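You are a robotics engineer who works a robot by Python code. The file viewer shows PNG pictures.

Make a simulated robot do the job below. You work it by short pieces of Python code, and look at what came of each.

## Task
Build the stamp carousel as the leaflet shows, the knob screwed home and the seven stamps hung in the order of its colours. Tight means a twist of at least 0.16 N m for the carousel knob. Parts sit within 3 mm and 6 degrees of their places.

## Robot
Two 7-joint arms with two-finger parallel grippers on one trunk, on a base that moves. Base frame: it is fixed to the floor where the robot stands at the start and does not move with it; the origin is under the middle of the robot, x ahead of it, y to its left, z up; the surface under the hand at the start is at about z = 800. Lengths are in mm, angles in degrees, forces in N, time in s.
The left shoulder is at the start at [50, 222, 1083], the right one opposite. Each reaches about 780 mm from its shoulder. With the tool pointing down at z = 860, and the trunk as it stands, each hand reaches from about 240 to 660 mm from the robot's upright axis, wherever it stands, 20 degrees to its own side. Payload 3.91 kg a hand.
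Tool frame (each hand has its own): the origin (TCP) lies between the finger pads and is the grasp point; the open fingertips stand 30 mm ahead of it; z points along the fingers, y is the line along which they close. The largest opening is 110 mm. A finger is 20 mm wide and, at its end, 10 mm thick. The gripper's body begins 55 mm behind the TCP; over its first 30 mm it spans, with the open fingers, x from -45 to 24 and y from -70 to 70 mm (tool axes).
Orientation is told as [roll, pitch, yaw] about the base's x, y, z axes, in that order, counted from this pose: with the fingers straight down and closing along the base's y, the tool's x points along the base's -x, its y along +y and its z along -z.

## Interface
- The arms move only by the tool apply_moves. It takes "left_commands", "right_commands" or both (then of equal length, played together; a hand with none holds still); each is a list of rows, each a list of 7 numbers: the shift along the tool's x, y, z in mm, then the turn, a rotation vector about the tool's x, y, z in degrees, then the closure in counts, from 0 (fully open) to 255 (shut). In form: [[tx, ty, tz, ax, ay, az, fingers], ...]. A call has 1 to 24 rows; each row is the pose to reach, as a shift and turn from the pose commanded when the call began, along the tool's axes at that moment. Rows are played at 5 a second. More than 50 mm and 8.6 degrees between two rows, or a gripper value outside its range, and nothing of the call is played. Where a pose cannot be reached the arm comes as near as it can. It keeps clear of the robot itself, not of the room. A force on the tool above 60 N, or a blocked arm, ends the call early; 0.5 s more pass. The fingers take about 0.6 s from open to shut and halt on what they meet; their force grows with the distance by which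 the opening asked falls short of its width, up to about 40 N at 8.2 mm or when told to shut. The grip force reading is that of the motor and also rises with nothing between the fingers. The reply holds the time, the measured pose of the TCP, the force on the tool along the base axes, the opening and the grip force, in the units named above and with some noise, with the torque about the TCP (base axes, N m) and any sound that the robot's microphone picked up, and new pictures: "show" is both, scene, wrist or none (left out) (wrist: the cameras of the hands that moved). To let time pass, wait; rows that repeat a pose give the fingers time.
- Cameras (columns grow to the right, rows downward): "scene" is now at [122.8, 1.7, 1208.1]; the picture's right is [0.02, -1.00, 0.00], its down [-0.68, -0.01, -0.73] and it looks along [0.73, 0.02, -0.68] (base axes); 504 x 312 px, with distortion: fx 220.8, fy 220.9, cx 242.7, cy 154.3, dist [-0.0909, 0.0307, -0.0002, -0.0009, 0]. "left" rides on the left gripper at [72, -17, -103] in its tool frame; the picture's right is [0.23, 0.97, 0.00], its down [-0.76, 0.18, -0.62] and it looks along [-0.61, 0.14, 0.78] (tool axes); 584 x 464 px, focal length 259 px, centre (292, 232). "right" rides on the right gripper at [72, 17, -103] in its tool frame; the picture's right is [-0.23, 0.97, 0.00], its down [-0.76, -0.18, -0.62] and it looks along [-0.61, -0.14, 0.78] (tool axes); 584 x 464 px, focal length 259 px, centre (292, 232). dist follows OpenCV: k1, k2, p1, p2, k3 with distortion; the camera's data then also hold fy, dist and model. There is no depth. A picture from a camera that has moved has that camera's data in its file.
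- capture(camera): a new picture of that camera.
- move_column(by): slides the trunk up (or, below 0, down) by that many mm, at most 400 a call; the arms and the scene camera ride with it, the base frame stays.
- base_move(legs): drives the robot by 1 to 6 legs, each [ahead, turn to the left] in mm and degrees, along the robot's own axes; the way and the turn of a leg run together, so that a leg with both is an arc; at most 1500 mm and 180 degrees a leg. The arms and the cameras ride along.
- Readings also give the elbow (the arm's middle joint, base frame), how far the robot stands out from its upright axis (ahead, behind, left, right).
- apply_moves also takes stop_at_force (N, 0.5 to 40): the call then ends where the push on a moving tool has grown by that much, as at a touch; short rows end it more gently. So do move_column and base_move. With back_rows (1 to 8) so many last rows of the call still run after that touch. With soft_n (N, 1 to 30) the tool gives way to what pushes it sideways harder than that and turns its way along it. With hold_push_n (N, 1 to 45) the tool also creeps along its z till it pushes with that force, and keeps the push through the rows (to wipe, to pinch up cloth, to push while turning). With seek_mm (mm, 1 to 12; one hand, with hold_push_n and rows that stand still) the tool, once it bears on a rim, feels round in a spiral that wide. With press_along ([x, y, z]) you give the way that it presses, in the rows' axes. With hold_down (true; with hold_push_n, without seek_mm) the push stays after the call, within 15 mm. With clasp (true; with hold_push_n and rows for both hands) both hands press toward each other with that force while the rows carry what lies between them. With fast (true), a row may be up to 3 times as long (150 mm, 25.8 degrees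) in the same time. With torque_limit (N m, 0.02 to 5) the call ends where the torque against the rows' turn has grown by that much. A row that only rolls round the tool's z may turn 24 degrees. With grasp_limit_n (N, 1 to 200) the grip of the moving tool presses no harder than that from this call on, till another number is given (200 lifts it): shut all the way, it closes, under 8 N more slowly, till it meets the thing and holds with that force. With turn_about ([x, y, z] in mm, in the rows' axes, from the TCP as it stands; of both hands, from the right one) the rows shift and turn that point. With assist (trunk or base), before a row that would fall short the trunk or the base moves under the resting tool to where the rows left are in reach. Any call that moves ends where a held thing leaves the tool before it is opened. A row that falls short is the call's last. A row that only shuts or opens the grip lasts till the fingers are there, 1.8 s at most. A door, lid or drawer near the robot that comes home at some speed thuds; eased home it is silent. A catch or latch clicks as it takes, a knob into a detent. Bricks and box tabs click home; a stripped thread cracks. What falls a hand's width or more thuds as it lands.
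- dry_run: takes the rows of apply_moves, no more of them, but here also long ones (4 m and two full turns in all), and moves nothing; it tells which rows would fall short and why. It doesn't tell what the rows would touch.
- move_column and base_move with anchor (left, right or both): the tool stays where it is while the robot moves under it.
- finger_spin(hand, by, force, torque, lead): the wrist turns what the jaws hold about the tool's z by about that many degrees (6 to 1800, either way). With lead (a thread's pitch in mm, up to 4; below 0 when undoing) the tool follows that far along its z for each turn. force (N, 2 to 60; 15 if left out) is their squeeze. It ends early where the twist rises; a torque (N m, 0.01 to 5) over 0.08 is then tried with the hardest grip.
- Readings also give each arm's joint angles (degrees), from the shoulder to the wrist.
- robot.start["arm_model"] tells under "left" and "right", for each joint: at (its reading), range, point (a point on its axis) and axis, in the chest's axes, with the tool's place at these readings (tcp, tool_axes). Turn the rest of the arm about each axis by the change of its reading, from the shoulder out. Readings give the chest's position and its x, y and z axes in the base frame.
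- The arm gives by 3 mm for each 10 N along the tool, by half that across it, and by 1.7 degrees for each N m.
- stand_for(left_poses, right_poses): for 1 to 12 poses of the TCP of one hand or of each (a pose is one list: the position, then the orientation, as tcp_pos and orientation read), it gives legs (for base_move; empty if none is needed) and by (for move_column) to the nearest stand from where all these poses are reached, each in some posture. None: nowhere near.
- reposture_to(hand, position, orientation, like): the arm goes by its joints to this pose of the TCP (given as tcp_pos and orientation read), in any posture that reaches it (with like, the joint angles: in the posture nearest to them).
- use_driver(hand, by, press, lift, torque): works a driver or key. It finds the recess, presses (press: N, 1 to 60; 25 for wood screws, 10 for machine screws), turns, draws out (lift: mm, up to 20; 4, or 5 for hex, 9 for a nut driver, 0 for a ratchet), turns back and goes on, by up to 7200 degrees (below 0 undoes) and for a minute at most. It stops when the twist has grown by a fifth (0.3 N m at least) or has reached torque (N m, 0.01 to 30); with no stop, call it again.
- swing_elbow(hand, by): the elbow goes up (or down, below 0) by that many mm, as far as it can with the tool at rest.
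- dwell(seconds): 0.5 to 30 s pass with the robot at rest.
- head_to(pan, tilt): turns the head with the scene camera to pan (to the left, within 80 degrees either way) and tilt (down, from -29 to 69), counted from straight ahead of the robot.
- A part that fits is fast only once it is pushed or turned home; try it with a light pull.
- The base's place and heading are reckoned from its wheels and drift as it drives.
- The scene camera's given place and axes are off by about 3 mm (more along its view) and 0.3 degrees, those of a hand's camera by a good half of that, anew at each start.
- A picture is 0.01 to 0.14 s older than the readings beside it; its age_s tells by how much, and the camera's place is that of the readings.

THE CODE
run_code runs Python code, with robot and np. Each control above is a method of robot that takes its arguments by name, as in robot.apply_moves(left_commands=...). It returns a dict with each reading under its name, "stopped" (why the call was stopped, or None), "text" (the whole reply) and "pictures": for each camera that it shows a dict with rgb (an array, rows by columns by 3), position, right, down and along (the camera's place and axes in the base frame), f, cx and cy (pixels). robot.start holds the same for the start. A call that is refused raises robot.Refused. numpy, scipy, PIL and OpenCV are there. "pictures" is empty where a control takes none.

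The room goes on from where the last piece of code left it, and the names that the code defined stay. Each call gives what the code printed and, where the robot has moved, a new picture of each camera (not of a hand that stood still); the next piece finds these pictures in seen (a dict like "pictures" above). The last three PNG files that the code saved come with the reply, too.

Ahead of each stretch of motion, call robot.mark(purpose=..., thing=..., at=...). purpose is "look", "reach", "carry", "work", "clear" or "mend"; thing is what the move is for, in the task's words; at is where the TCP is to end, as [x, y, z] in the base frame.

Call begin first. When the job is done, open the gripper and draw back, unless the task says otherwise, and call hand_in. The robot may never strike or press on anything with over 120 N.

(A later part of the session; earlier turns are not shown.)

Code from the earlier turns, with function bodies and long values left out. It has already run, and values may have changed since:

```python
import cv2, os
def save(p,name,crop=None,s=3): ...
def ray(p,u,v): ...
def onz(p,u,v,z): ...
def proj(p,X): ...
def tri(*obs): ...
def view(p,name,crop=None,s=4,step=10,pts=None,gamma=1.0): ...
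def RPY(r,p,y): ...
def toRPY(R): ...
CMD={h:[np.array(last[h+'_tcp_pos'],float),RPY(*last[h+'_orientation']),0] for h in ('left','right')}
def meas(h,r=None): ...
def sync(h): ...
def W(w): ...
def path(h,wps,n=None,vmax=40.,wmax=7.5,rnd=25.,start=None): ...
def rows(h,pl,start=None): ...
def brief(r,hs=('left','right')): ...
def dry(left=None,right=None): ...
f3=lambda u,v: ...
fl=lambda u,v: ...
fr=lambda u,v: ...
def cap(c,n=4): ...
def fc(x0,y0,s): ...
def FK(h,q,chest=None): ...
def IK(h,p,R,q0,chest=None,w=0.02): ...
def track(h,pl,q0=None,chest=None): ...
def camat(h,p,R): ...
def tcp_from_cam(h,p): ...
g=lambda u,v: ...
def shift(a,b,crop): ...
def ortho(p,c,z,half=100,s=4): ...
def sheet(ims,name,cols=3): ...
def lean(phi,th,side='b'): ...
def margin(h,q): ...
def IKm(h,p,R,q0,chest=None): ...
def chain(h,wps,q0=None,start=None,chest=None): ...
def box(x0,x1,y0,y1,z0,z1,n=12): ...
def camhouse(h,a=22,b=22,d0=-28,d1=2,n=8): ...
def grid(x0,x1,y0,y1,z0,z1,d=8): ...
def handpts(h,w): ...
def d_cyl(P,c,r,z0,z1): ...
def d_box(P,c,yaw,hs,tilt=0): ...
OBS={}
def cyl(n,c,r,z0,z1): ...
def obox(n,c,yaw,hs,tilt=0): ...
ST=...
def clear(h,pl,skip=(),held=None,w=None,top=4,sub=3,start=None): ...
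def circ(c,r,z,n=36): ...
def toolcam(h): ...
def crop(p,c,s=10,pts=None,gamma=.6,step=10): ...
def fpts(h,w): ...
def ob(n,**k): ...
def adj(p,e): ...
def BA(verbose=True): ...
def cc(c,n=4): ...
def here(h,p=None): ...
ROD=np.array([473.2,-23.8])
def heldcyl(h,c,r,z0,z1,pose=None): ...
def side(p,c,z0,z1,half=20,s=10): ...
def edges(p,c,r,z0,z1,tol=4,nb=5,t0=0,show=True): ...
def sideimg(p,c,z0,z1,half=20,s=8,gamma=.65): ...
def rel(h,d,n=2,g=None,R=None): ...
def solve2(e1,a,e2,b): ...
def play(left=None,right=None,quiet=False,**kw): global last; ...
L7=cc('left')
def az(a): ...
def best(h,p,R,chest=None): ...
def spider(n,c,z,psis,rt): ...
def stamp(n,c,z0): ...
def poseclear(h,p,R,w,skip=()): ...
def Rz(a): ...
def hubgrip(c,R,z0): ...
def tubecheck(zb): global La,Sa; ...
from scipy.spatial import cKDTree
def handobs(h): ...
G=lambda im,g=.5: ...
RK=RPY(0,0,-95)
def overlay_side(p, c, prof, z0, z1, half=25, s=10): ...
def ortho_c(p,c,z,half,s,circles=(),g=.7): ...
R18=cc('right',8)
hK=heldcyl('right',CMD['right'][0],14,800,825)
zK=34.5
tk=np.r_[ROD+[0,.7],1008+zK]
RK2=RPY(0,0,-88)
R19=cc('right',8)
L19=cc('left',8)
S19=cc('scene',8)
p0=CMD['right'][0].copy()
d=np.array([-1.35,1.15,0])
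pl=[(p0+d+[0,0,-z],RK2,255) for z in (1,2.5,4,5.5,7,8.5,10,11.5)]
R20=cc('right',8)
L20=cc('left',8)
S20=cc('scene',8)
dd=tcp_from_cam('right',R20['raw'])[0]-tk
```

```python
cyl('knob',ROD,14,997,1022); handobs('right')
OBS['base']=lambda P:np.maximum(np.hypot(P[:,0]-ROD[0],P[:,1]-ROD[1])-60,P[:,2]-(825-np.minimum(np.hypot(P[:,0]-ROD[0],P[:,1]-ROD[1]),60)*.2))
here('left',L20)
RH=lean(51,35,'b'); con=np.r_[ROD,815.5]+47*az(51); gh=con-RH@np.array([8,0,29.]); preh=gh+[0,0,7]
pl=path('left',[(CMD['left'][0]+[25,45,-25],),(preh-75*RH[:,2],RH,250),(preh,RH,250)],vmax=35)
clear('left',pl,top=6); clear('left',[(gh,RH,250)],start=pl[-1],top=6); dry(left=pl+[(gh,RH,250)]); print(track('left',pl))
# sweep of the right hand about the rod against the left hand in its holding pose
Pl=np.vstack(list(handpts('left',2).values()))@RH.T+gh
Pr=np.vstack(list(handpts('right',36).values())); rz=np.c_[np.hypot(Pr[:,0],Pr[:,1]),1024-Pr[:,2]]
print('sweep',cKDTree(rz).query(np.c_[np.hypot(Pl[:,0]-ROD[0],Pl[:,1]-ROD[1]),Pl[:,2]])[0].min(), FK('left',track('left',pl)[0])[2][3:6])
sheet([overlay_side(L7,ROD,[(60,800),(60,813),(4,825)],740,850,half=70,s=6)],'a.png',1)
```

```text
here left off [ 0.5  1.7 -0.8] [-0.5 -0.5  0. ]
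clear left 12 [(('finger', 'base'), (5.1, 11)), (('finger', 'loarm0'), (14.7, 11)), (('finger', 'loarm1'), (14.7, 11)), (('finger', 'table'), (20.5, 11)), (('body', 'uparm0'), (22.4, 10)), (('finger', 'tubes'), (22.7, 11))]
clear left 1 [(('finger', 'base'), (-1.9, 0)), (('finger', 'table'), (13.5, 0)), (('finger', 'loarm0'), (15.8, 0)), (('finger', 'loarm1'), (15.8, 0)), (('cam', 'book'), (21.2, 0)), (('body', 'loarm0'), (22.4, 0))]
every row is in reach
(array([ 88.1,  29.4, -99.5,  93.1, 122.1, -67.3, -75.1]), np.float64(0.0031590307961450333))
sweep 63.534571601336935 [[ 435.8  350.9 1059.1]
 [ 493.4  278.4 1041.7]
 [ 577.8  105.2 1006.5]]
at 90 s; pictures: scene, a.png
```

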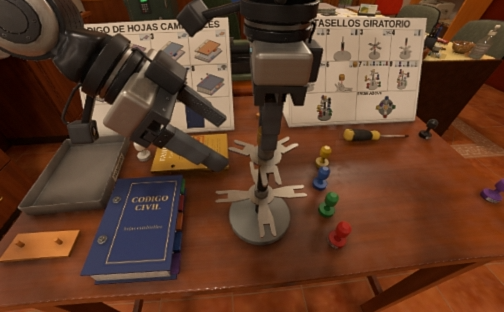

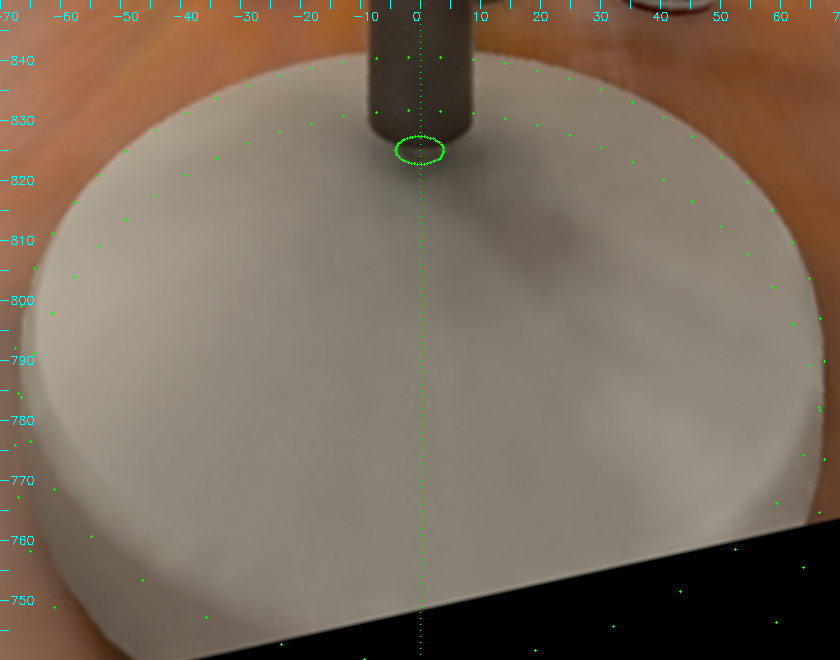

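```python
robot.mark(purpose='reach',thing='foot of the carousel',at=gh.round(1).tolist())
play(left=pl)
robot.mark(purpose='work',thing='foot of the carousel (hold it still)',at=gh.round(1).tolist())
dn=(RH.T@np.array([0,0,-1.])).tolist()
r=robot.apply_moves(left_commands=[[0,0,0,0,0,0,250]]*7,hold_push_n=10,hold_down=True,press_along=dn); last=r; brief(r)
```

```text
t 92.4 stopped: None
  left [508.6, 20.4, 851.3] [0.1, -35.0, -129.3] F [0.0, 0.7, 0.2] M [0.01, 0.0, -0.01] w 2.0 gf 0.0 q [88.7, 29.5, -99.0, 93.5, 122.3, -67.7, -74.6]
   left joints allow a turn about the tool's z of : [100.0, -270.0]
t 94.0 stopped: None
  left [509.4, 20.5, 846.2] [-0.1, -35.0, -129.0] F [-2.4, 1.7, 9.2] M [-0.01, 0.09, -0.01] w 2.0 gf 0.1 q [88.0, 29.3, -99.0, 93.0, 122.0, -67.7, -74.8]
  right [470.5, -23.5, 1032.6] [0.3, 0.1, -88.1] F [2.5, 0.6, -0.3] M [-0.02, -0.05, 0.01] w 27.2 gf 39.8 q [114.3, 20.4, -86.6, 103.1, -65.2, 95.8, -7.2]
   left_mean force : [-0.92, 1.27, 8.16]
   left_still pressing with : 10
   right_mean force : [1.31, -0.24, -0.84]
   left joints allow a turn about the tool's z of : [100.0, -270.0]
at 94 s; pictures: scene, left
```

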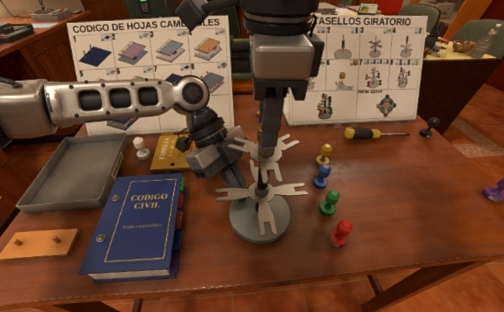

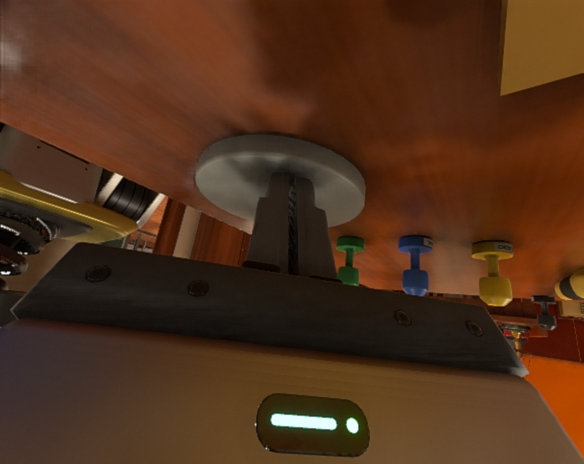

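```python
robot.mark(purpose='work',thing='carousel knob',at=[473,-24,1024])
r=robot.finger_spin(hand='right',by=720,force=15,torque=0.25,lead=1.25); last=r; print(r['text'])
R21=cc('right',8);S21=cc('scene',8); print(tcp_from_cam('right',R21['raw'])[0],toRPY(tcp_from_cam('right',R21['raw'])[1]))
sheet([sideimg(S20,ROD,965,1045,half=35,s=8),sideimg(S21,ROD,965,1045,half=35,s=8),ortho_c(R21,ROD,972.5,35,9,[(*ROD,23)])],'a.png',3)
```

```text
time: 134.0
left_tcp_pos: [509.4, 20.4, 846.2]
left_orientation: [0.0, -35.0, -129.0]
left_wrist_force: [-0.6, 1.6, 11.3]
left_mean force: [-0.68, 0.93, 10.13]
left_still pressing with: 10
left_moment: [-0.02, 0.12, 0.01]
left_gripper_width: 2.0
left_grasp_force: 0.0
left_joint angles: [87.5, 29.4, -98.5, 92.9, 121.5, -67.9, -74.7]
left_elbow: [434.2, 350.4, 1052.1]
right_tcp_pos: [472.7, -23.8, 1029.4]
right_orientation: [-0.3, 0.3, 91.5]
right_wrist_force: [-0.2, 1.4, 0.2]
right_mean force: [-0.17, -0.13, 0.03]
right_moment: [0.02, 0.02, 0.0]
right_gripper_width: 43.3
right_grasp_force: 0.0
right_joint angles: [131.8, 18.1, -106.9, 102.9, -51.8, 81.1, 164.1]
right_elbow: [384.7, -297.6, 1255.0]
trunk travel left (down, up): [-307.0, 175.0]
robot x, y, heading: [117.9, 0.3, 0.2]
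stands out: [518.0, 293.0, 415.0, 356.0]
chest position: [115.9, 0.8, 1065.6]
chest axes: [[1.0, 0.0006, 0.0008], [-0.0006, 1.0, -0.0001], [-0.0008, 0.0001, 1.0]]
head pan, tilt: [1.2, 43.2]
fingers rolled: 720.0
strokes: 5
[ 473.6  -24.1 1030.3] [-0.3  0.5 91.4]
at 134 s; pictures: scene, right, a.png
```

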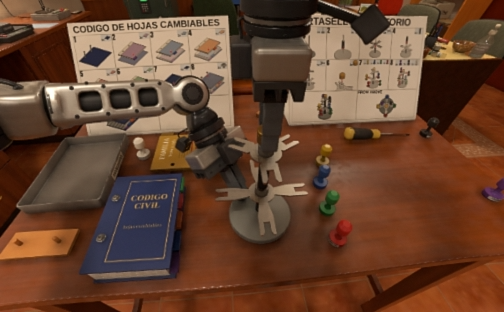

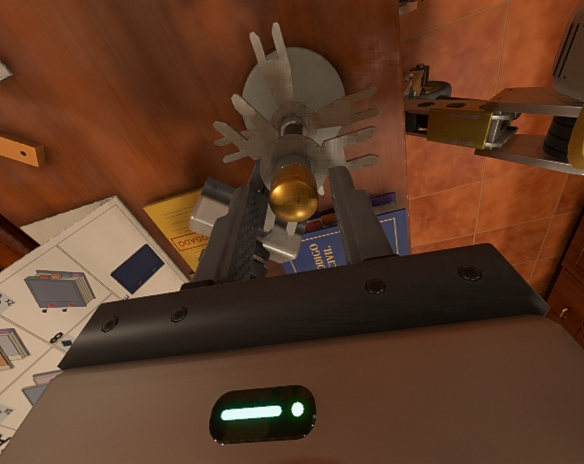

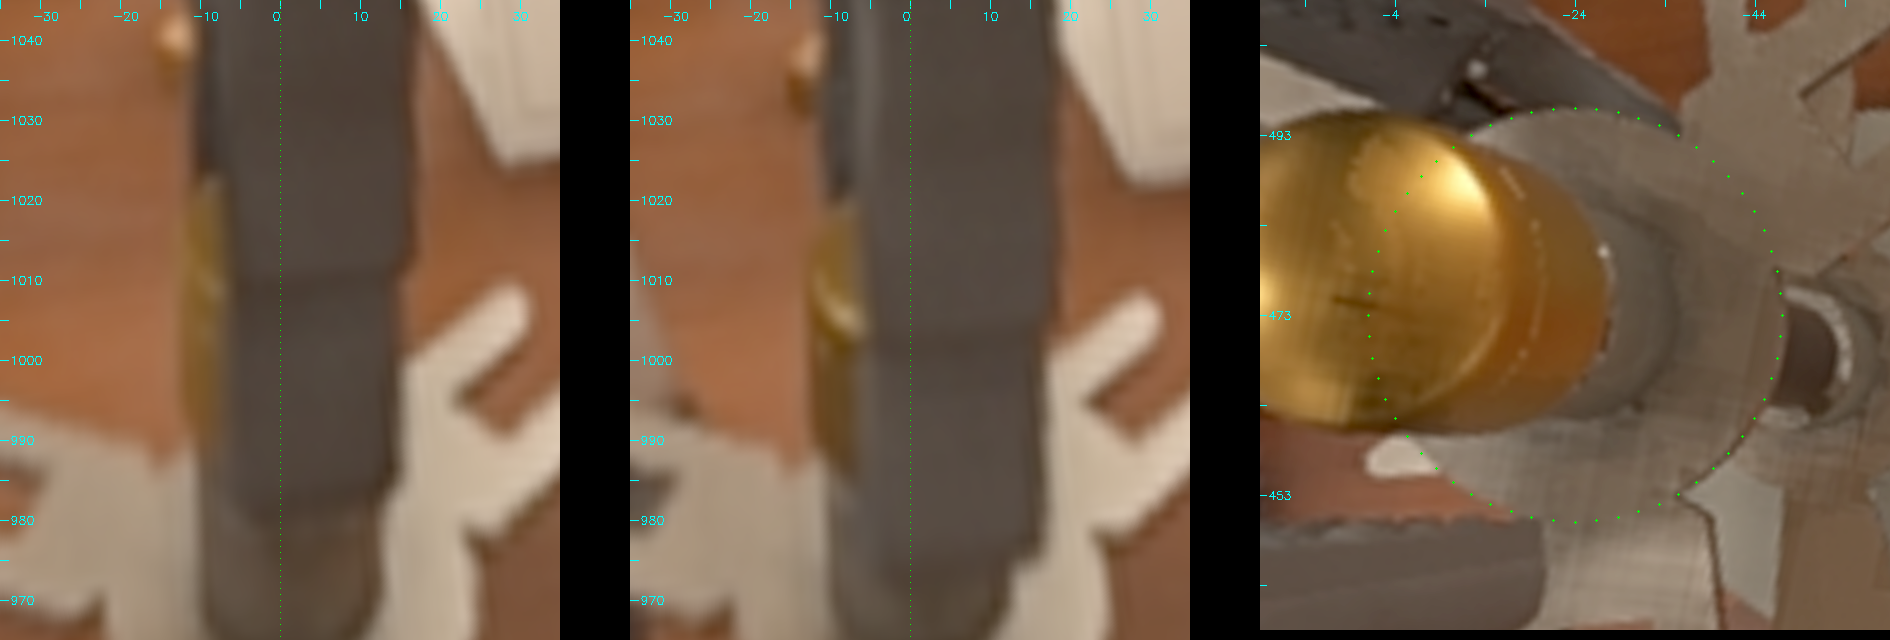

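```python
r=robot.finger_spin(hand='right',by=1800,force=15,torque=0.25,lead=1.25); last=r; print(r['text'])
R22=cc('right',8);S22=cc('scene',8); print(tcp_from_cam('right',R22['raw'])[0],toRPY(tcp_from_cam('right',R22['raw'])[1]))
sheet([sideimg(S21,ROD,965,1045,half=35,s=8),sideimg(S22,ROD,965,1045,half=35,s=8),ortho_c(R22,ROD,972.5,35,9,[(*ROD,23)])],'a.png',3)
```

```text
time: 193.7
left_tcp_pos: [509.6, 20.4, 846.2]
left_orientation: [-0.1, -35.0, -129.0]
left_wrist_force: [-1.4, 1.5, 11.2]
left_mean force: [-0.76, 0.4, 10.33]
left_still pressing with: 10
left_moment: [-0.03, 0.1, -0.03]
left_gripper_width: 2.0
left_grasp_force: 0.0
left_joint angles: [87.3, 29.3, -98.3, 92.8, 121.4, -68.0, -74.7]
left_elbow: [435.6, 352.5, 1051.8]
right_tcp_pos: [472.0, -22.5, 1025.8]
right_orientation: [0.1, 0.1, 71.1]
right_wrist_force: [-0.1, 0.5, 0.2]
right_mean force: [0.16, -0.08, -0.35]
right_moment: [0.0, 0.01, -0.03]
right_gripper_width: 42.1
right_grasp_force: 0.0
right_joint angles: [145.9, 11.5, -123.6, 103.3, -36.6, 69.4, 172.8]
right_elbow: [342.1, -264.4, 1305.9]
trunk travel left (down, up): [-308.0, 175.0]
robot x, y, heading: [117.9, 0.3, 0.2]
stands out: [518.0, 293.0, 415.0, 327.0]
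chest position: [115.9, 0.8, 1065.8]
chest axes: [[1.0, 0.0006, 0.0008], [-0.0006, 1.0, -0.0001], [-0.0008, 0.0001, 1.0]]
head pan, tilt: [1.2, 43.2]
fingers rolled: 920.0
strokes: 6
[ 472.1  -24.5 1027. ] [-0.2  0.2 71. ]
at 194 s; pictures: scene, right, a.png
```

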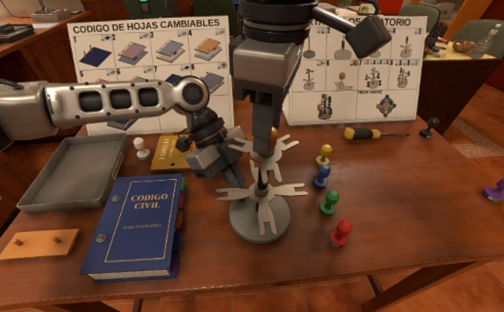

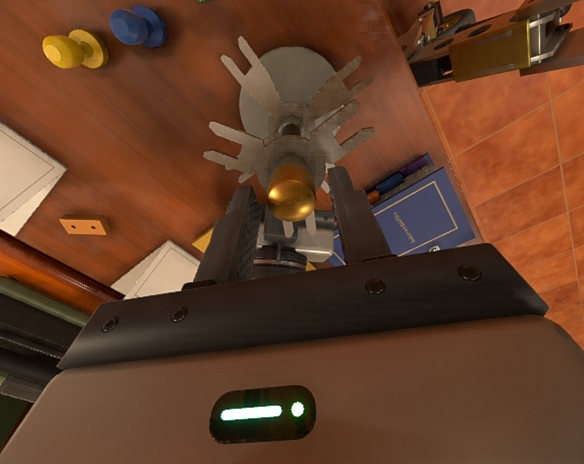

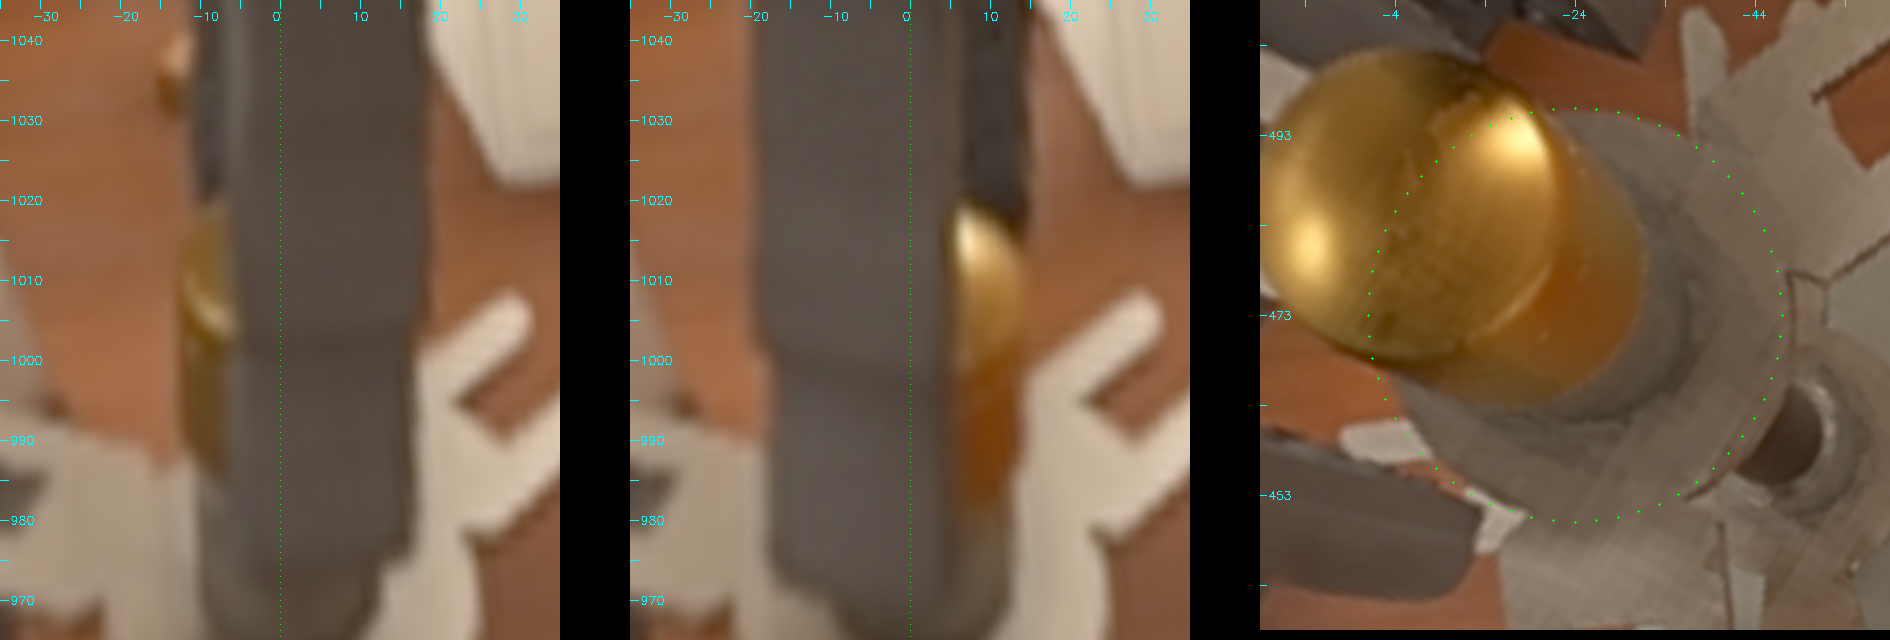

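```python
print(r['stopped'],[k for k in r if k not in robot.start])
r=robot.finger_spin(hand='right',by=900,force=15,torque=0.25,lead=1.25); last=r; print(r['text']); print(r['stopped'])
R23=cc('right',8);S23=cc('scene',8); print(tcp_from_cam('right',R23['raw'])[0],toRPY(tcp_from_cam('right',R23['raw'])[1]))
sheet([sideimg(S22,ROD,965,1045,half=35,s=8),sideimg(S23,ROD,965,1045,half=35,s=8),ortho_c(R23,ROD,972.5,35,9,[(*ROD,23)])],'a.png',3)
```

```text
None ['left_mean force', 'left_still pressing with', 'right_mean force', 'fingers rolled', 'strokes']
time: 228.5
left_tcp_pos: [509.7, 20.4, 846.2]
left_orientation: [0.2, -35.2, -129.1]
left_wrist_force: [-0.3, -1.3, 10.6]
left_mean force: [-0.98, -1.06, 10.43]
left_still pressing with: 10
left_moment: [-0.09, 0.06, 0.0]
left_gripper_width: 2.0
left_grasp_force: 0.1
left_joint angles: [87.0, 29.4, -98.0, 92.9, 121.1, -68.1, -74.7]
left_elbow: [435.8, 349.4, 1049.5]
right_tcp_pos: [472.4, -24.5, 1027.2]
right_orientation: [0.0, -0.7, -177.8]
right_wrist_force: [1.0, 0.1, 0.1]
right_mean force: [0.1, 0.0, -0.05]
right_moment: [-0.02, -0.03, 0.0]
right_gripper_width: 42.0
right_grasp_force: 0.0
right_joint angles: [122.0, 20.0, -96.5, 102.7, -59.1, 88.5, 78.4]
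right_elbow: [410.6, -307.6, 1213.5]
trunk travel left (down, up): [-308.0, 175.0]
robot x, y, heading: [117.9, 0.3, 0.2]
stands out: [518.0, 293.0, 415.0, 360.0]
chest position: [115.9, 0.7, 1065.8]
chest axes: [[1.0, 0.0006, 0.0007], [-0.0006, 1.0, 0.0001], [-0.0007, -0.0001, 1.0]]
head pan, tilt: [1.2, 43.2]
fingers rolled: 246.0
strokes: 4
stopped: the twist at the wrist rose to the torque asked for
the twist at the wrist rose to the torque asked for
[ 472.6  -22.9 1027.5] [  -0.1   -0.5 -177.8]
at 229 s; pictures: scene, right, a.png
```

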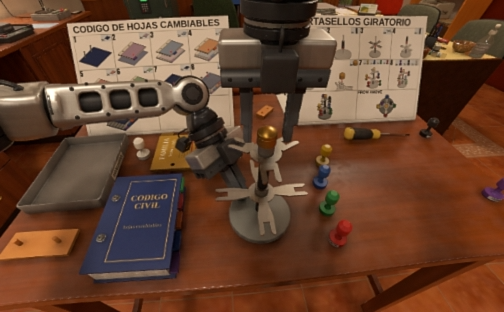

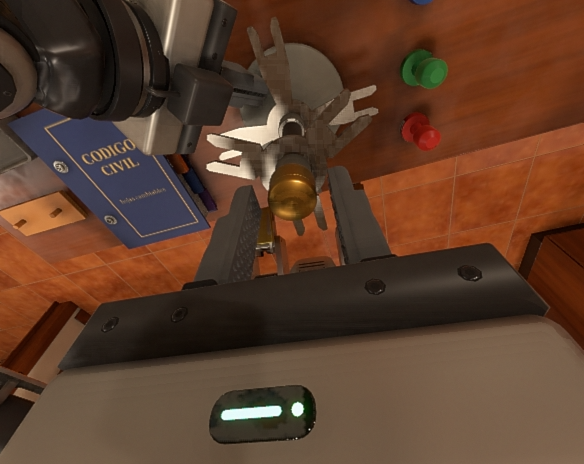

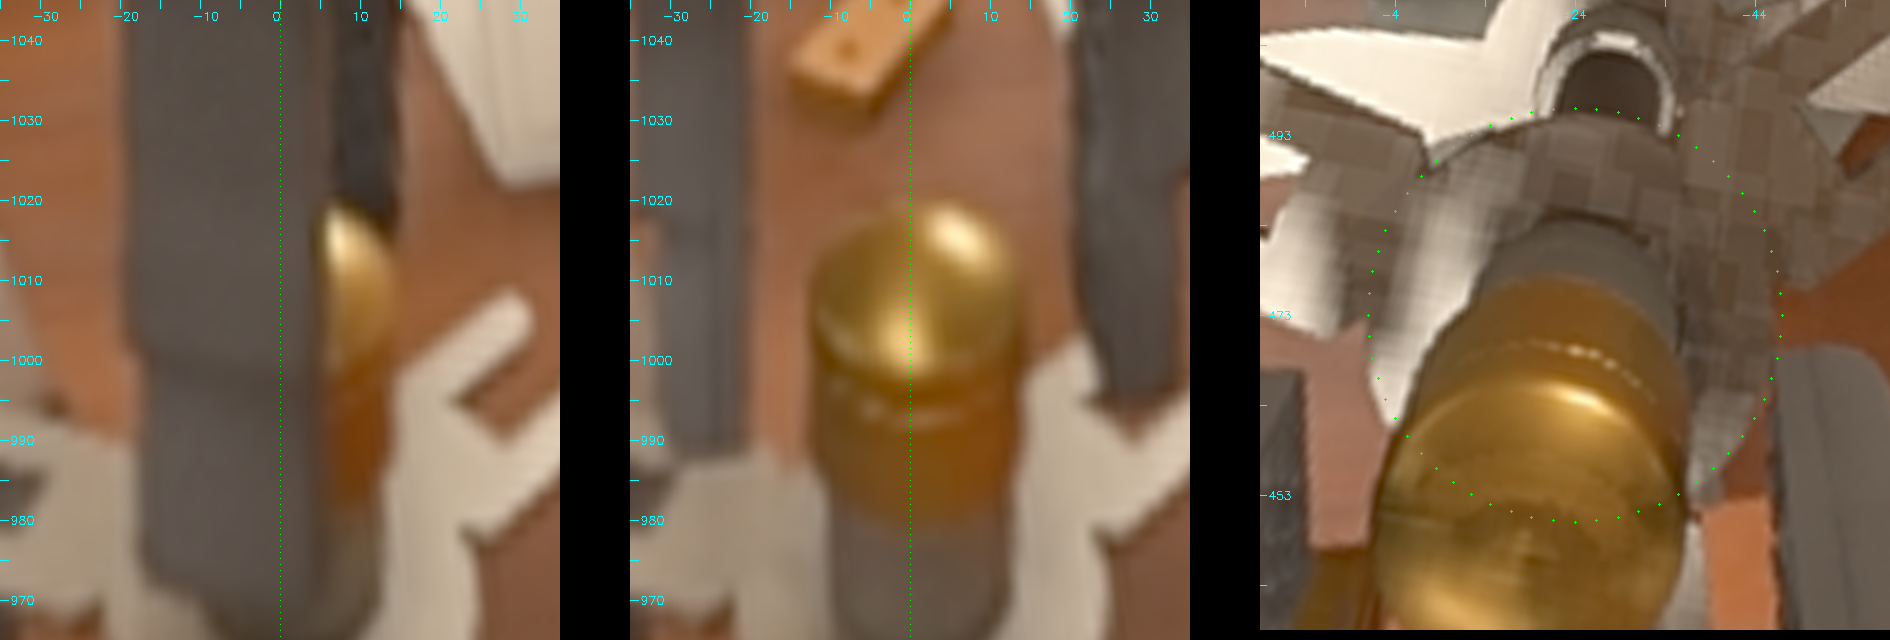

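```python
cyl('knob',ROD,14,990,1016)
def sgrip(c,R,z0):
    sx=10 if R[2,0]<0 else -10
    return np.r_[c[:2],z0+38.5]-R@np.array([sx,0,30.])
def armclear(h,pl,q0=None,skip=('table',),top=2):
    q=np.array(last[h+'_joint angles'] if q0 is None else q0,float); res={}; mm=999; we=0
    for i,(p,R,g) in enumerate(pl):
        q,e=IKm(h,p,R,q); we=max(we,e); mm=min(mm,margin(h,q).min()); J=FK(h,q)[2]
        for nm,a,b,rad in (('fore',J[3],J[5],48),('upper',J[1],J[3],55)):
            P=np.linspace(a,b,15)
            for n,fn in OBS.items():
                if n in skip: continue
                d=fn(P).min()-rad
                if d<res.get((nm,n),(1e9,))[0]: res[(nm,n)]=(round(float(d)),i)
    print('  arm',h,'q',q.round(),'margin',round(mm),'err',round(we,1),sorted(res.items(),key=lambda x:x[1][0])[:top]); return q
OBS.pop('other',None)
def at(psi,r): return ROD+r*az(psi)[:2]
for name,h,psi,z0,opts in [('yellow','left',96,843,[(96,42,'b'),(80,42,'b')]),('blue','right',6,843,[(-35,40,'t'),(-25,35,'t'),(-40,45,'t')]),('green','right',276,843,[(-84,35,'t'),(-84,40,'t')]),('red','right',186,843,[(186,25,'t'),(180,28,'t')])]:
    for o in opts:
        R=lean(*o); p=sgrip(at(psi,63.3),R,z0+7); m,q=best(h,p,R)
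        print(name,o,poseclear(h,p,R,33,skip=[('finger','loarm%d'%k) for k in range(4)]+[('finger','loplate'),name]),round(m),q.round())
for o in [(90,42,'b'),(80,42,'b'),(100,42,'b')]:
    R=lean(*o); p=sgrip(ST['yellow'],R,800); print(o,poseclear('left',p,R,40,skip=['yellow'])); armclear('left',path('left',[(p,R)],n=4)[-2:])
```

```text
yellow (96, 42, 'b') [(28.9, 'body', 'uparm0'), (39.7, 'finger', 'lohub')] 15 [  98.   53. -100.  129.  100.  -43.  -13.]
yellow (80, 42, 'b') [(25.0, 'body', 'uparm0'), (34.6, 'finger', 'lohub')] 24 [ 82.  50. -83. 120. 110. -58. -37.]
blue (-35, 40, 't') [(19.3, 'body', 'uparm2'), (24.5, 'finger', 'lohub')] 18 [ 84.  20. -80.  72. -58.  97. -89.]
blue (-25, 35, 't') [(20.4, 'body', 'uparm2'), (26.7, 'finger', 'lohub')] 14 [ 86.  16. -82.  70. -61. 101. -96.]
blue (-40, 45, 't') [(22.4, 'body', 'uparm2'), (24.5, 'finger', 'lohub')] 20 [ 82.  22. -79.  72. -55.  95. -87.]
green (-84, 35, 't') [(29.4, 'body', 'uparm2'), (32.8, 'finger', 'uparm2')] 24 [ 82.  55. -79. 120. -73.  66. -34.]
green (-84, 40, 't') [(36.8, 'body', 'uparm2'), (37.9, 'finger', 'uparm2')] 24 [ 81.  58. -80. 120. -69.  62. -40.]
red (186, 25, 't') [(14.4, 'body', 'uparm1'), (20.9, 'finger', 'uparm1')] 5 [  99.   19.  -90.  139. -105.   96.  113.]
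red (180, 28, 't') [(17.3, 'body', 'uparm1'), (23.2, 'finger', 'uparm1')] 5 [ 101.   16.  -92.  139. -106.   98.  122.]
(90, 42, 'b') [(15.9, 'finger', 'blue'), (24.0, 'cam', 'loarm0')]
  arm left q [ 88.  -1. -99.  60. 119. -46. -41.] margin 22 err 0.0 [(('fore', 'uparm0'), (30, 1)), (('fore', 'knob'), (50, 1))]
(80, 42, 'b') [(18.4, 'finger', 'blue'), (38.5, 'finger', 'table')]
  arm left q [ 85.  -5. -95.  49. 124. -57. -58.] margin 18 err 0.0 [(('fore', 'uparm0'), (32, 1)), (('fore', 'knob'), (55, 1))]
(100, 42, 'b') [(6.6, 'cam', 'loarm0'), (13.5, 'finger', 'blue')]
  arm left q [  92.    0. -105.   68.  112.  -37.  -22.] margin 23 err 0.0 [(('fore', 'uparm0'), (24, 1)), (('fore', 'knob'), (36, 1))]
at 229 s; pictures: none, as the robot has not moved
```

```python
here('right',R23); L23=cc('left'); here('left',L23); CMD['right'][2]=W(42)
RBl=lean(-78,40,'t'); gB=sgrip(ST['blue'],RBl,800); waitB=gB-125*RBl[:,2]
p0=CMD['right'][0].copy()
plr=path('right',[(p0+[0,0,42],),(p0+[25,-120,35],lean(-130,15,'t')),(waitB,RBl,W(44))],vmax=38,rnd=20)
handobs('left'); clear('right',plr,top=5); armclear('right',plr); dry(right=plr)
sv=CMD['right']; CMD['right']=list(plr[-1]); handobs('right'); CMD['right']=sv
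RY=lean(82,42,'b'); gY=sgrip(ST['yellow'],RY,800); preY=gY-42*RY[:,2]
p0=CMD['left'][0].copy(); RH=CMD['left'][1]
pll=path('left',[(p0+[0,0,6]-10*RH[:,2],),(p0-85*RH[:,2],RH,250),([628,-35,925],lean(66,40,'b'),W(44)),(preY,RY)],vmax=35,rnd=18)
clear('left',pll,top=6); armclear('left',pll); dry(left=pll); clear('left',[(gY,RY,W(33))],start=pll[-1])
```

```text
here right off [ 2.   0.7 -4.8] [ -0.3   0.4 -89.8]
here left off [ 2.1  0.5 -3.4] [-0.2  0.1  0. ]
clear right 18 [(('finger', 'knob'), (6.1, 0)), (('finger', 'uphub'), (14.0, 0)), (('finger', 'rod'), (16.1, 0)), (('finger', 'upplate'), (28.9, 0)), (('finger', 'uparm0'), (28.9, 0))]
  arm right q [ 92.  61. -85.  85. -51.  88. -76.] margin 22 err 0.0 [(('fore', 'knob'), (165, 0)), (('fore', 'other'), (175, 0))]
every row is in reach
clear left 11 [(('finger', 'base'), (5.8, 0)), (('finger', 'loarm0'), (14.9, 0)), (('finger', 'loarm1'), (16.7, 0)), (('finger', 'table'), (20.6, 0)), (('body', 'uparm0'), (24.0, 1)), (('finger', 'yellow'), (24.9, 10))]
  arm left q [ 90.   1. -96.  57. 126. -56. -54.] margin 24 err 0.0 [(('fore', 'uparm0'), (64, 10)), (('fore', 'knob'), (79, 10))]
every row is in reach
clear left 1 [(('finger', 'yellow'), (5.0, 0)), (('finger', 'blue'), (21.5, 0)), (('finger', 'table'), (38.5, 0)), (('cam', 'loarm0'), (45.4, 0))]
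at 229 s; pictures: scene
```

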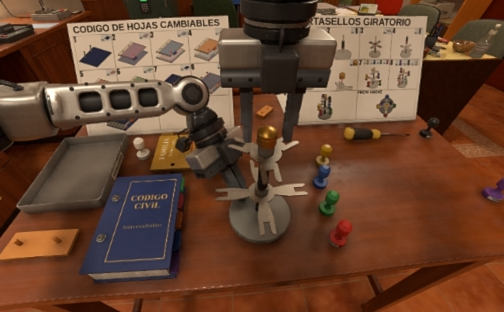

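```python
robot.mark(purpose='clear',thing='carousel knob',at=waitB.round(1).tolist())
play(right=plr)
robot.mark(purpose='reach',thing='yellow stamp',at=gY.round(1).tolist())
play(left=pll)
L24=cc('left',6); here('left',L24); R24=cc('right',6); S24=cc('scene',6)
SPROF=[(16,0),(16,12),(11.5,36),(11.5,53),(6,60)]
def sview(p,c,z0,half=25,s=8): return overlay_side(p,c,[(r,z0+z) for r,z in SPROF],z0-15,z0+75,half,s)
sheet([sview(L24,ST['yellow'],800),sview(S24,ST['yellow'],800),sview(L24,ST['blue'],800),sideimg(S24,ROD,940,1030,half=25)],'a.png',4)
```

```text
t 232.5 stopped: None
  right [572.1, -253.7, 962.3] [-0.1, 40.0, -77.9] F [-0.5, -0.1, 0.1] M [0.0, -0.01, -0.01] w 43.2 gf 0.0 q [88.6, 60.5, -80.2, 84.8, -52.5, 89.0, -75.3]
   left_still pressing with : 10
   right joints allow a turn about the tool's z of : [270.0, -100.0]
t 235.1 stopped: None
  left [621.9, -145.2, 892.7] [0.0, -41.7, -98.1] F [0.2, -0.2, 1.0] M [0.01, 0.04, 0.02] w 43.7 gf 0.1 q [87.9, 1.5, -94.9, 58.2, 123.0, -55.5, -52.9]
   left joints allow a turn about the tool's z of : [120.0, -240.0]
here left off [-1.4 -1.5 -5.2] [ 0.2  0.2 -0.1]
at 235 s; pictures: scene, right, left, a.png
```

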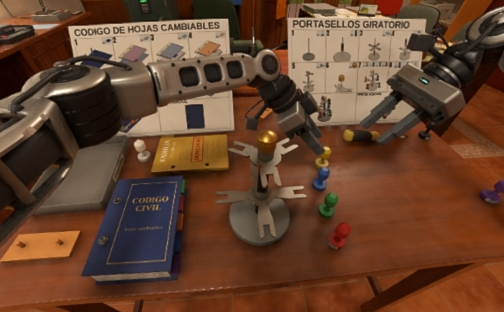

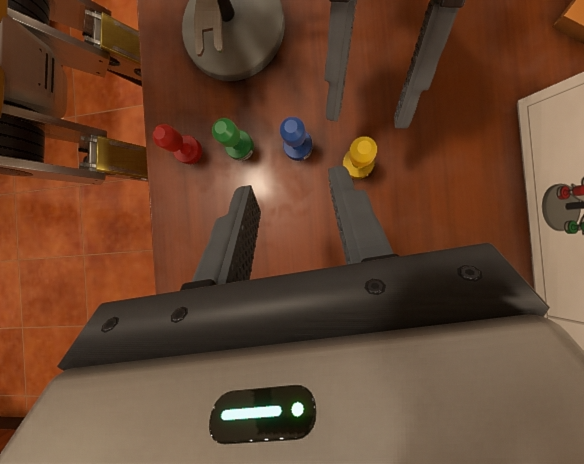

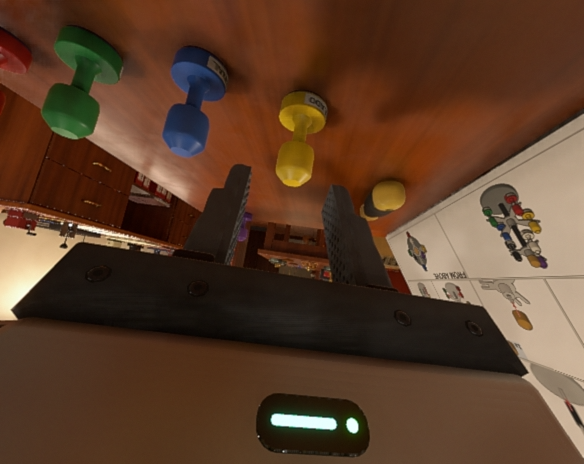

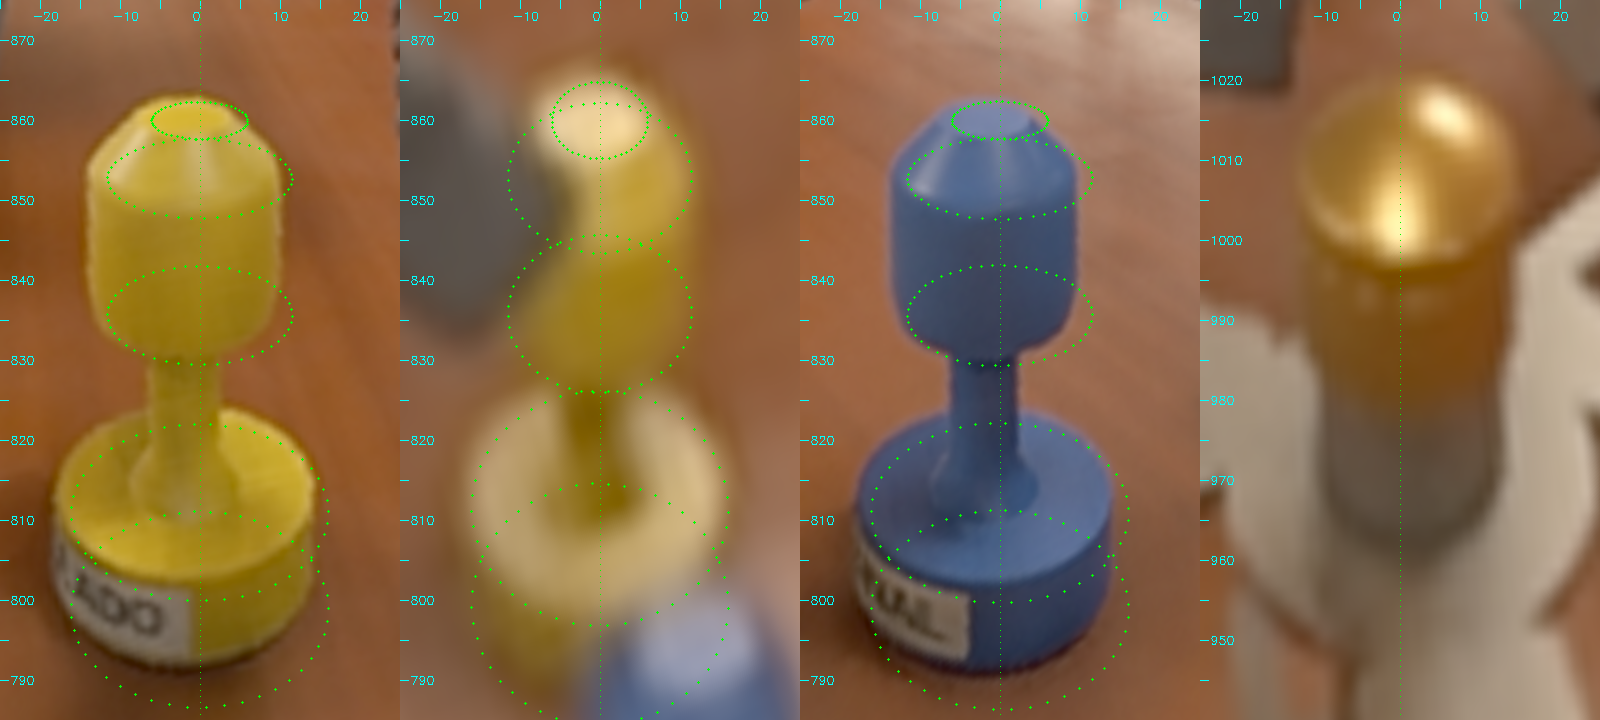

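```python
cY=np.array([620.2,-182.6]); gY=sgrip(cY,RY,800.5)
pl=path('left',[(gY,RY,W(33))],vmax=18)
play(left=pl+[(gY,RY,255)]*2)
L25=cc('left',6); here('left',L25)
sheet([sview(L25,cY,800)],'a.png',1); edges(L25,cY,4,819,827,tol=3,nb=2)
```

```text
t 236.9 stopped: None
  left [621.4, -170.2, 866.4] [0.3, -41.6, -98.2] F [1.1, -0.1, 0.5] M [-0.03, 0.03, 0.0] w 21.9 gf 40.0 q [84.6, -4.4, -94.8, 51.0, 121.6, -54.7, -55.1]
   left_mean force : [0.5, -0.21, 0.01]
   right_mean force : [0.02, -0.41, 0.13]
   left joints allow a turn about the tool's z of : [120.0, -240.0]
here left off [ 0.3  1.3 -1.6] [ 0.3 -0.1 -0.1]
 e [-1.0, 0.04] z,centre,width [[825.0, -0.26, 9.02], [821.0, -0.27, 8.93]]
at 237 s; pictures: scene, left, a.png
```

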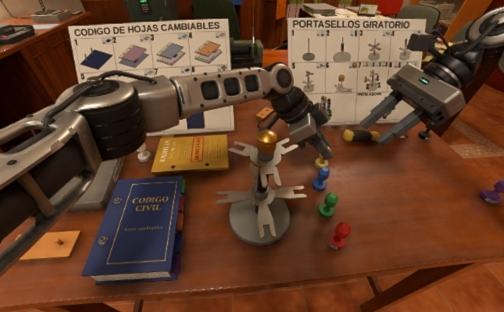

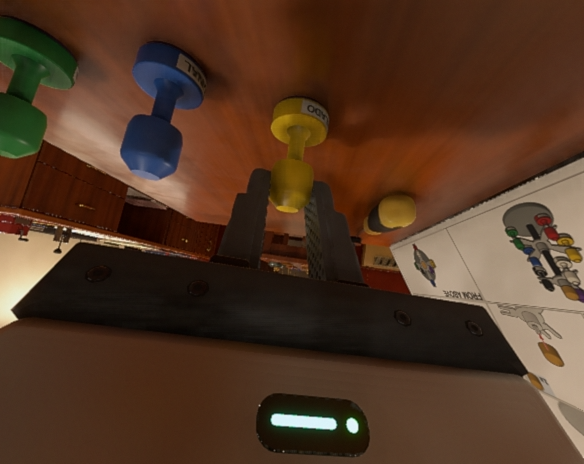

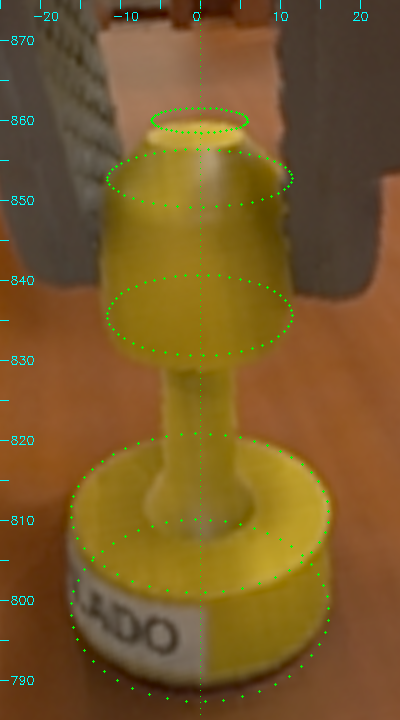

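```python
HELD={}
def take(h,name,c,z0):
    p,R=CMD[h][:2]; OBS.pop(name,None)
    P=np.vstack([circ(c,r,z0+z,16) for r,z in[(16,0),(16,12),(4.5,16),(4.5,25),(4.5,33),(11.5,36),(11.5,53),(6,60)]])
    HELD[h]=dict(name=name,pts=(P-p)@R,foot=R.T@(np.r_[c[:2],z0]-p),R=R.copy(),phi=np.degrees(np.arctan2(-R[1,2],-R[0,2])))
def sp(h,c,z0,phi=None):
    H=HELD[h]; R=H['R'] if phi is None else Rz(phi-H['phi'])@H['R']
    return (np.r_[c[0],c[1],z0]-R@H['foot'],R)
def footnow(h,p):
    a,R=tcp_from_cam(h,p['raw']); return a+R@HELD[h]['foot']
take('left','yellow',(620.5,-182.2),799.3); handobs('right')
pl=path('left',[sp('left',(622,-172),850),sp('left',(612,0),872,86),sp('left',(530,84),866,94),sp('left',at(96,102),851,96),sp('left',at(96,96),850.5,96)],vmax=35,rnd=22)
clear('left',pl,held=HELD['left']['pts'],w=22,skip=[('held','table')],top=6); armclear('left',pl); dry(left=pl)
```

```text
clear left 14 [(('held', 'loarm1'), (10.2, 13)), (('finger', 'loarm1'), (19.9, 13)), (('held', 'book'), (20.3, 12)), (('finger', 'blue'), (29.3, 0)), (('held', 'loarm0'), (30.1, 8)), (('body', 'uparm2'), (36.1, 4))]
  arm left q [  97.   60. -101.  130.  103.  -44.  -21.] margin 14 err 0.0 [(('fore', 'uparm0'), (40, 0)), (('fore', 'knob'), (59, 0))]
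every row is in reach
at 237 s; pictures: scene
```

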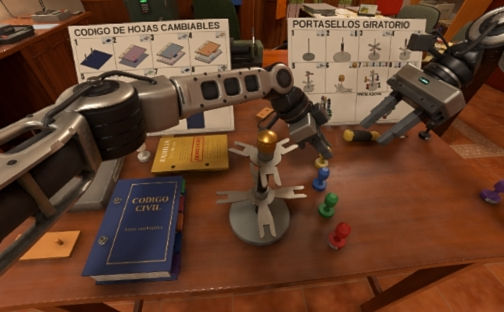

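```python
robot.mark(purpose='carry',thing='yellow stamp',at=sp('left',at(96,63.3),843,96)[0].round(1).tolist())
play(left=pl)
L26=cc('left',6); S26=cc('scene',8); fY=footnow('left',L26); print(fY,at(96,96))
def forkpts(psi,z,r0,r1,c=None):
    c=ROD if c is None else c
    o=[(r,t) for r in np.arange(r0,r1-2,1.5) for t in(-5.1,5.1)]+[(r0,t) for t in np.linspace(-5.1,5.1,7)]+[(r1,t) for t in(-10,-9,9,10)]
    return np.array([np.r_[c[:2],z]+r*az(psi)+t*az(psi+90) for r,t in o])
def rtview(p,psi,z,r0=20,r1=120,half=35,s=8,marks=(),g=.7,c=None):
    c=ROD if c is None else c
    r=r0+(np.arange(int((r1-r0)*s))+.5)/s; t=(np.arange(int(2*half*s))+.5)/s-half
    X=np.r_[c[:2],z]+r[:,None,None]*az(psi)+t[None,:,None]*az(psi+90)
    uv=proj(p,X.reshape(-1,3)).reshape(len(r),len(t),2).astype(np.float32)
    im=G(cv2.remap(p['rgb'],uv[...,0],uv[...,1],cv2.INTER_CUBIC),g).copy()
    for rr in range(int(r0)//5*5+5,int(r1),5):
        y=int((rr-r0)*s); cv2.line(im,(0,y),(8,y),(0,255,255))
        if rr%10==0: cv2.putText(im,str(rr),(10,y+4),0,.4,(0,255,255))
    for tt in range(-int(half)//5*5,int(half)+1,5):
        x=int((tt+half)*s); cv2.line(im,(x,0),(x,8),(0,255,255))
        if tt%10==0: cv2.putText(im,str(tt),(x-8,20),0,.4,(0,255,255))
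    for P in marks:
        for q in P: d=q-np.r_[c[:2],0]; cv2.circle(im,(int((d@az(psi+90)+half)*s),int((d@az(psi)-r0)*s)),1,(0,255,0),-1)
    return im
sheet([rtview(L26,96,878,marks=[forkpts(96,878,58.5,79),circ(fY,4.4,878,20)]),rtview(S26,96,878,marks=[forkpts(96,878,58.5,79),circ(fY,4.4,878,20)]),rtview(S26,96,fY[2]+12,marks=[circ(fY,16,878)])],'a.png',3)
view(L26,'b.png',crop=(220,80,370,260),s=6,gamma=.7,pts=proj(L26,forkpts(96,878,58.5,79)))
```

```text
t 240.2 stopped: None
  left [458.6, 82.5, 916.5] [0.2, -41.9, -84.3] F [-0.8, 0.7, -0.1] M [0.0, 0.02, 0.0] w 21.9 gf 40.0 q [99.3, 60.4, -103.8, 131.1, 103.5, -42.4, -20.8]
   left joints allow a turn about the tool's z of : [150.0, -220.0]
[460.1  70.3 850.6] [463.2  71.7]
at 240 s; pictures: scene, left, a.png, b.png
```

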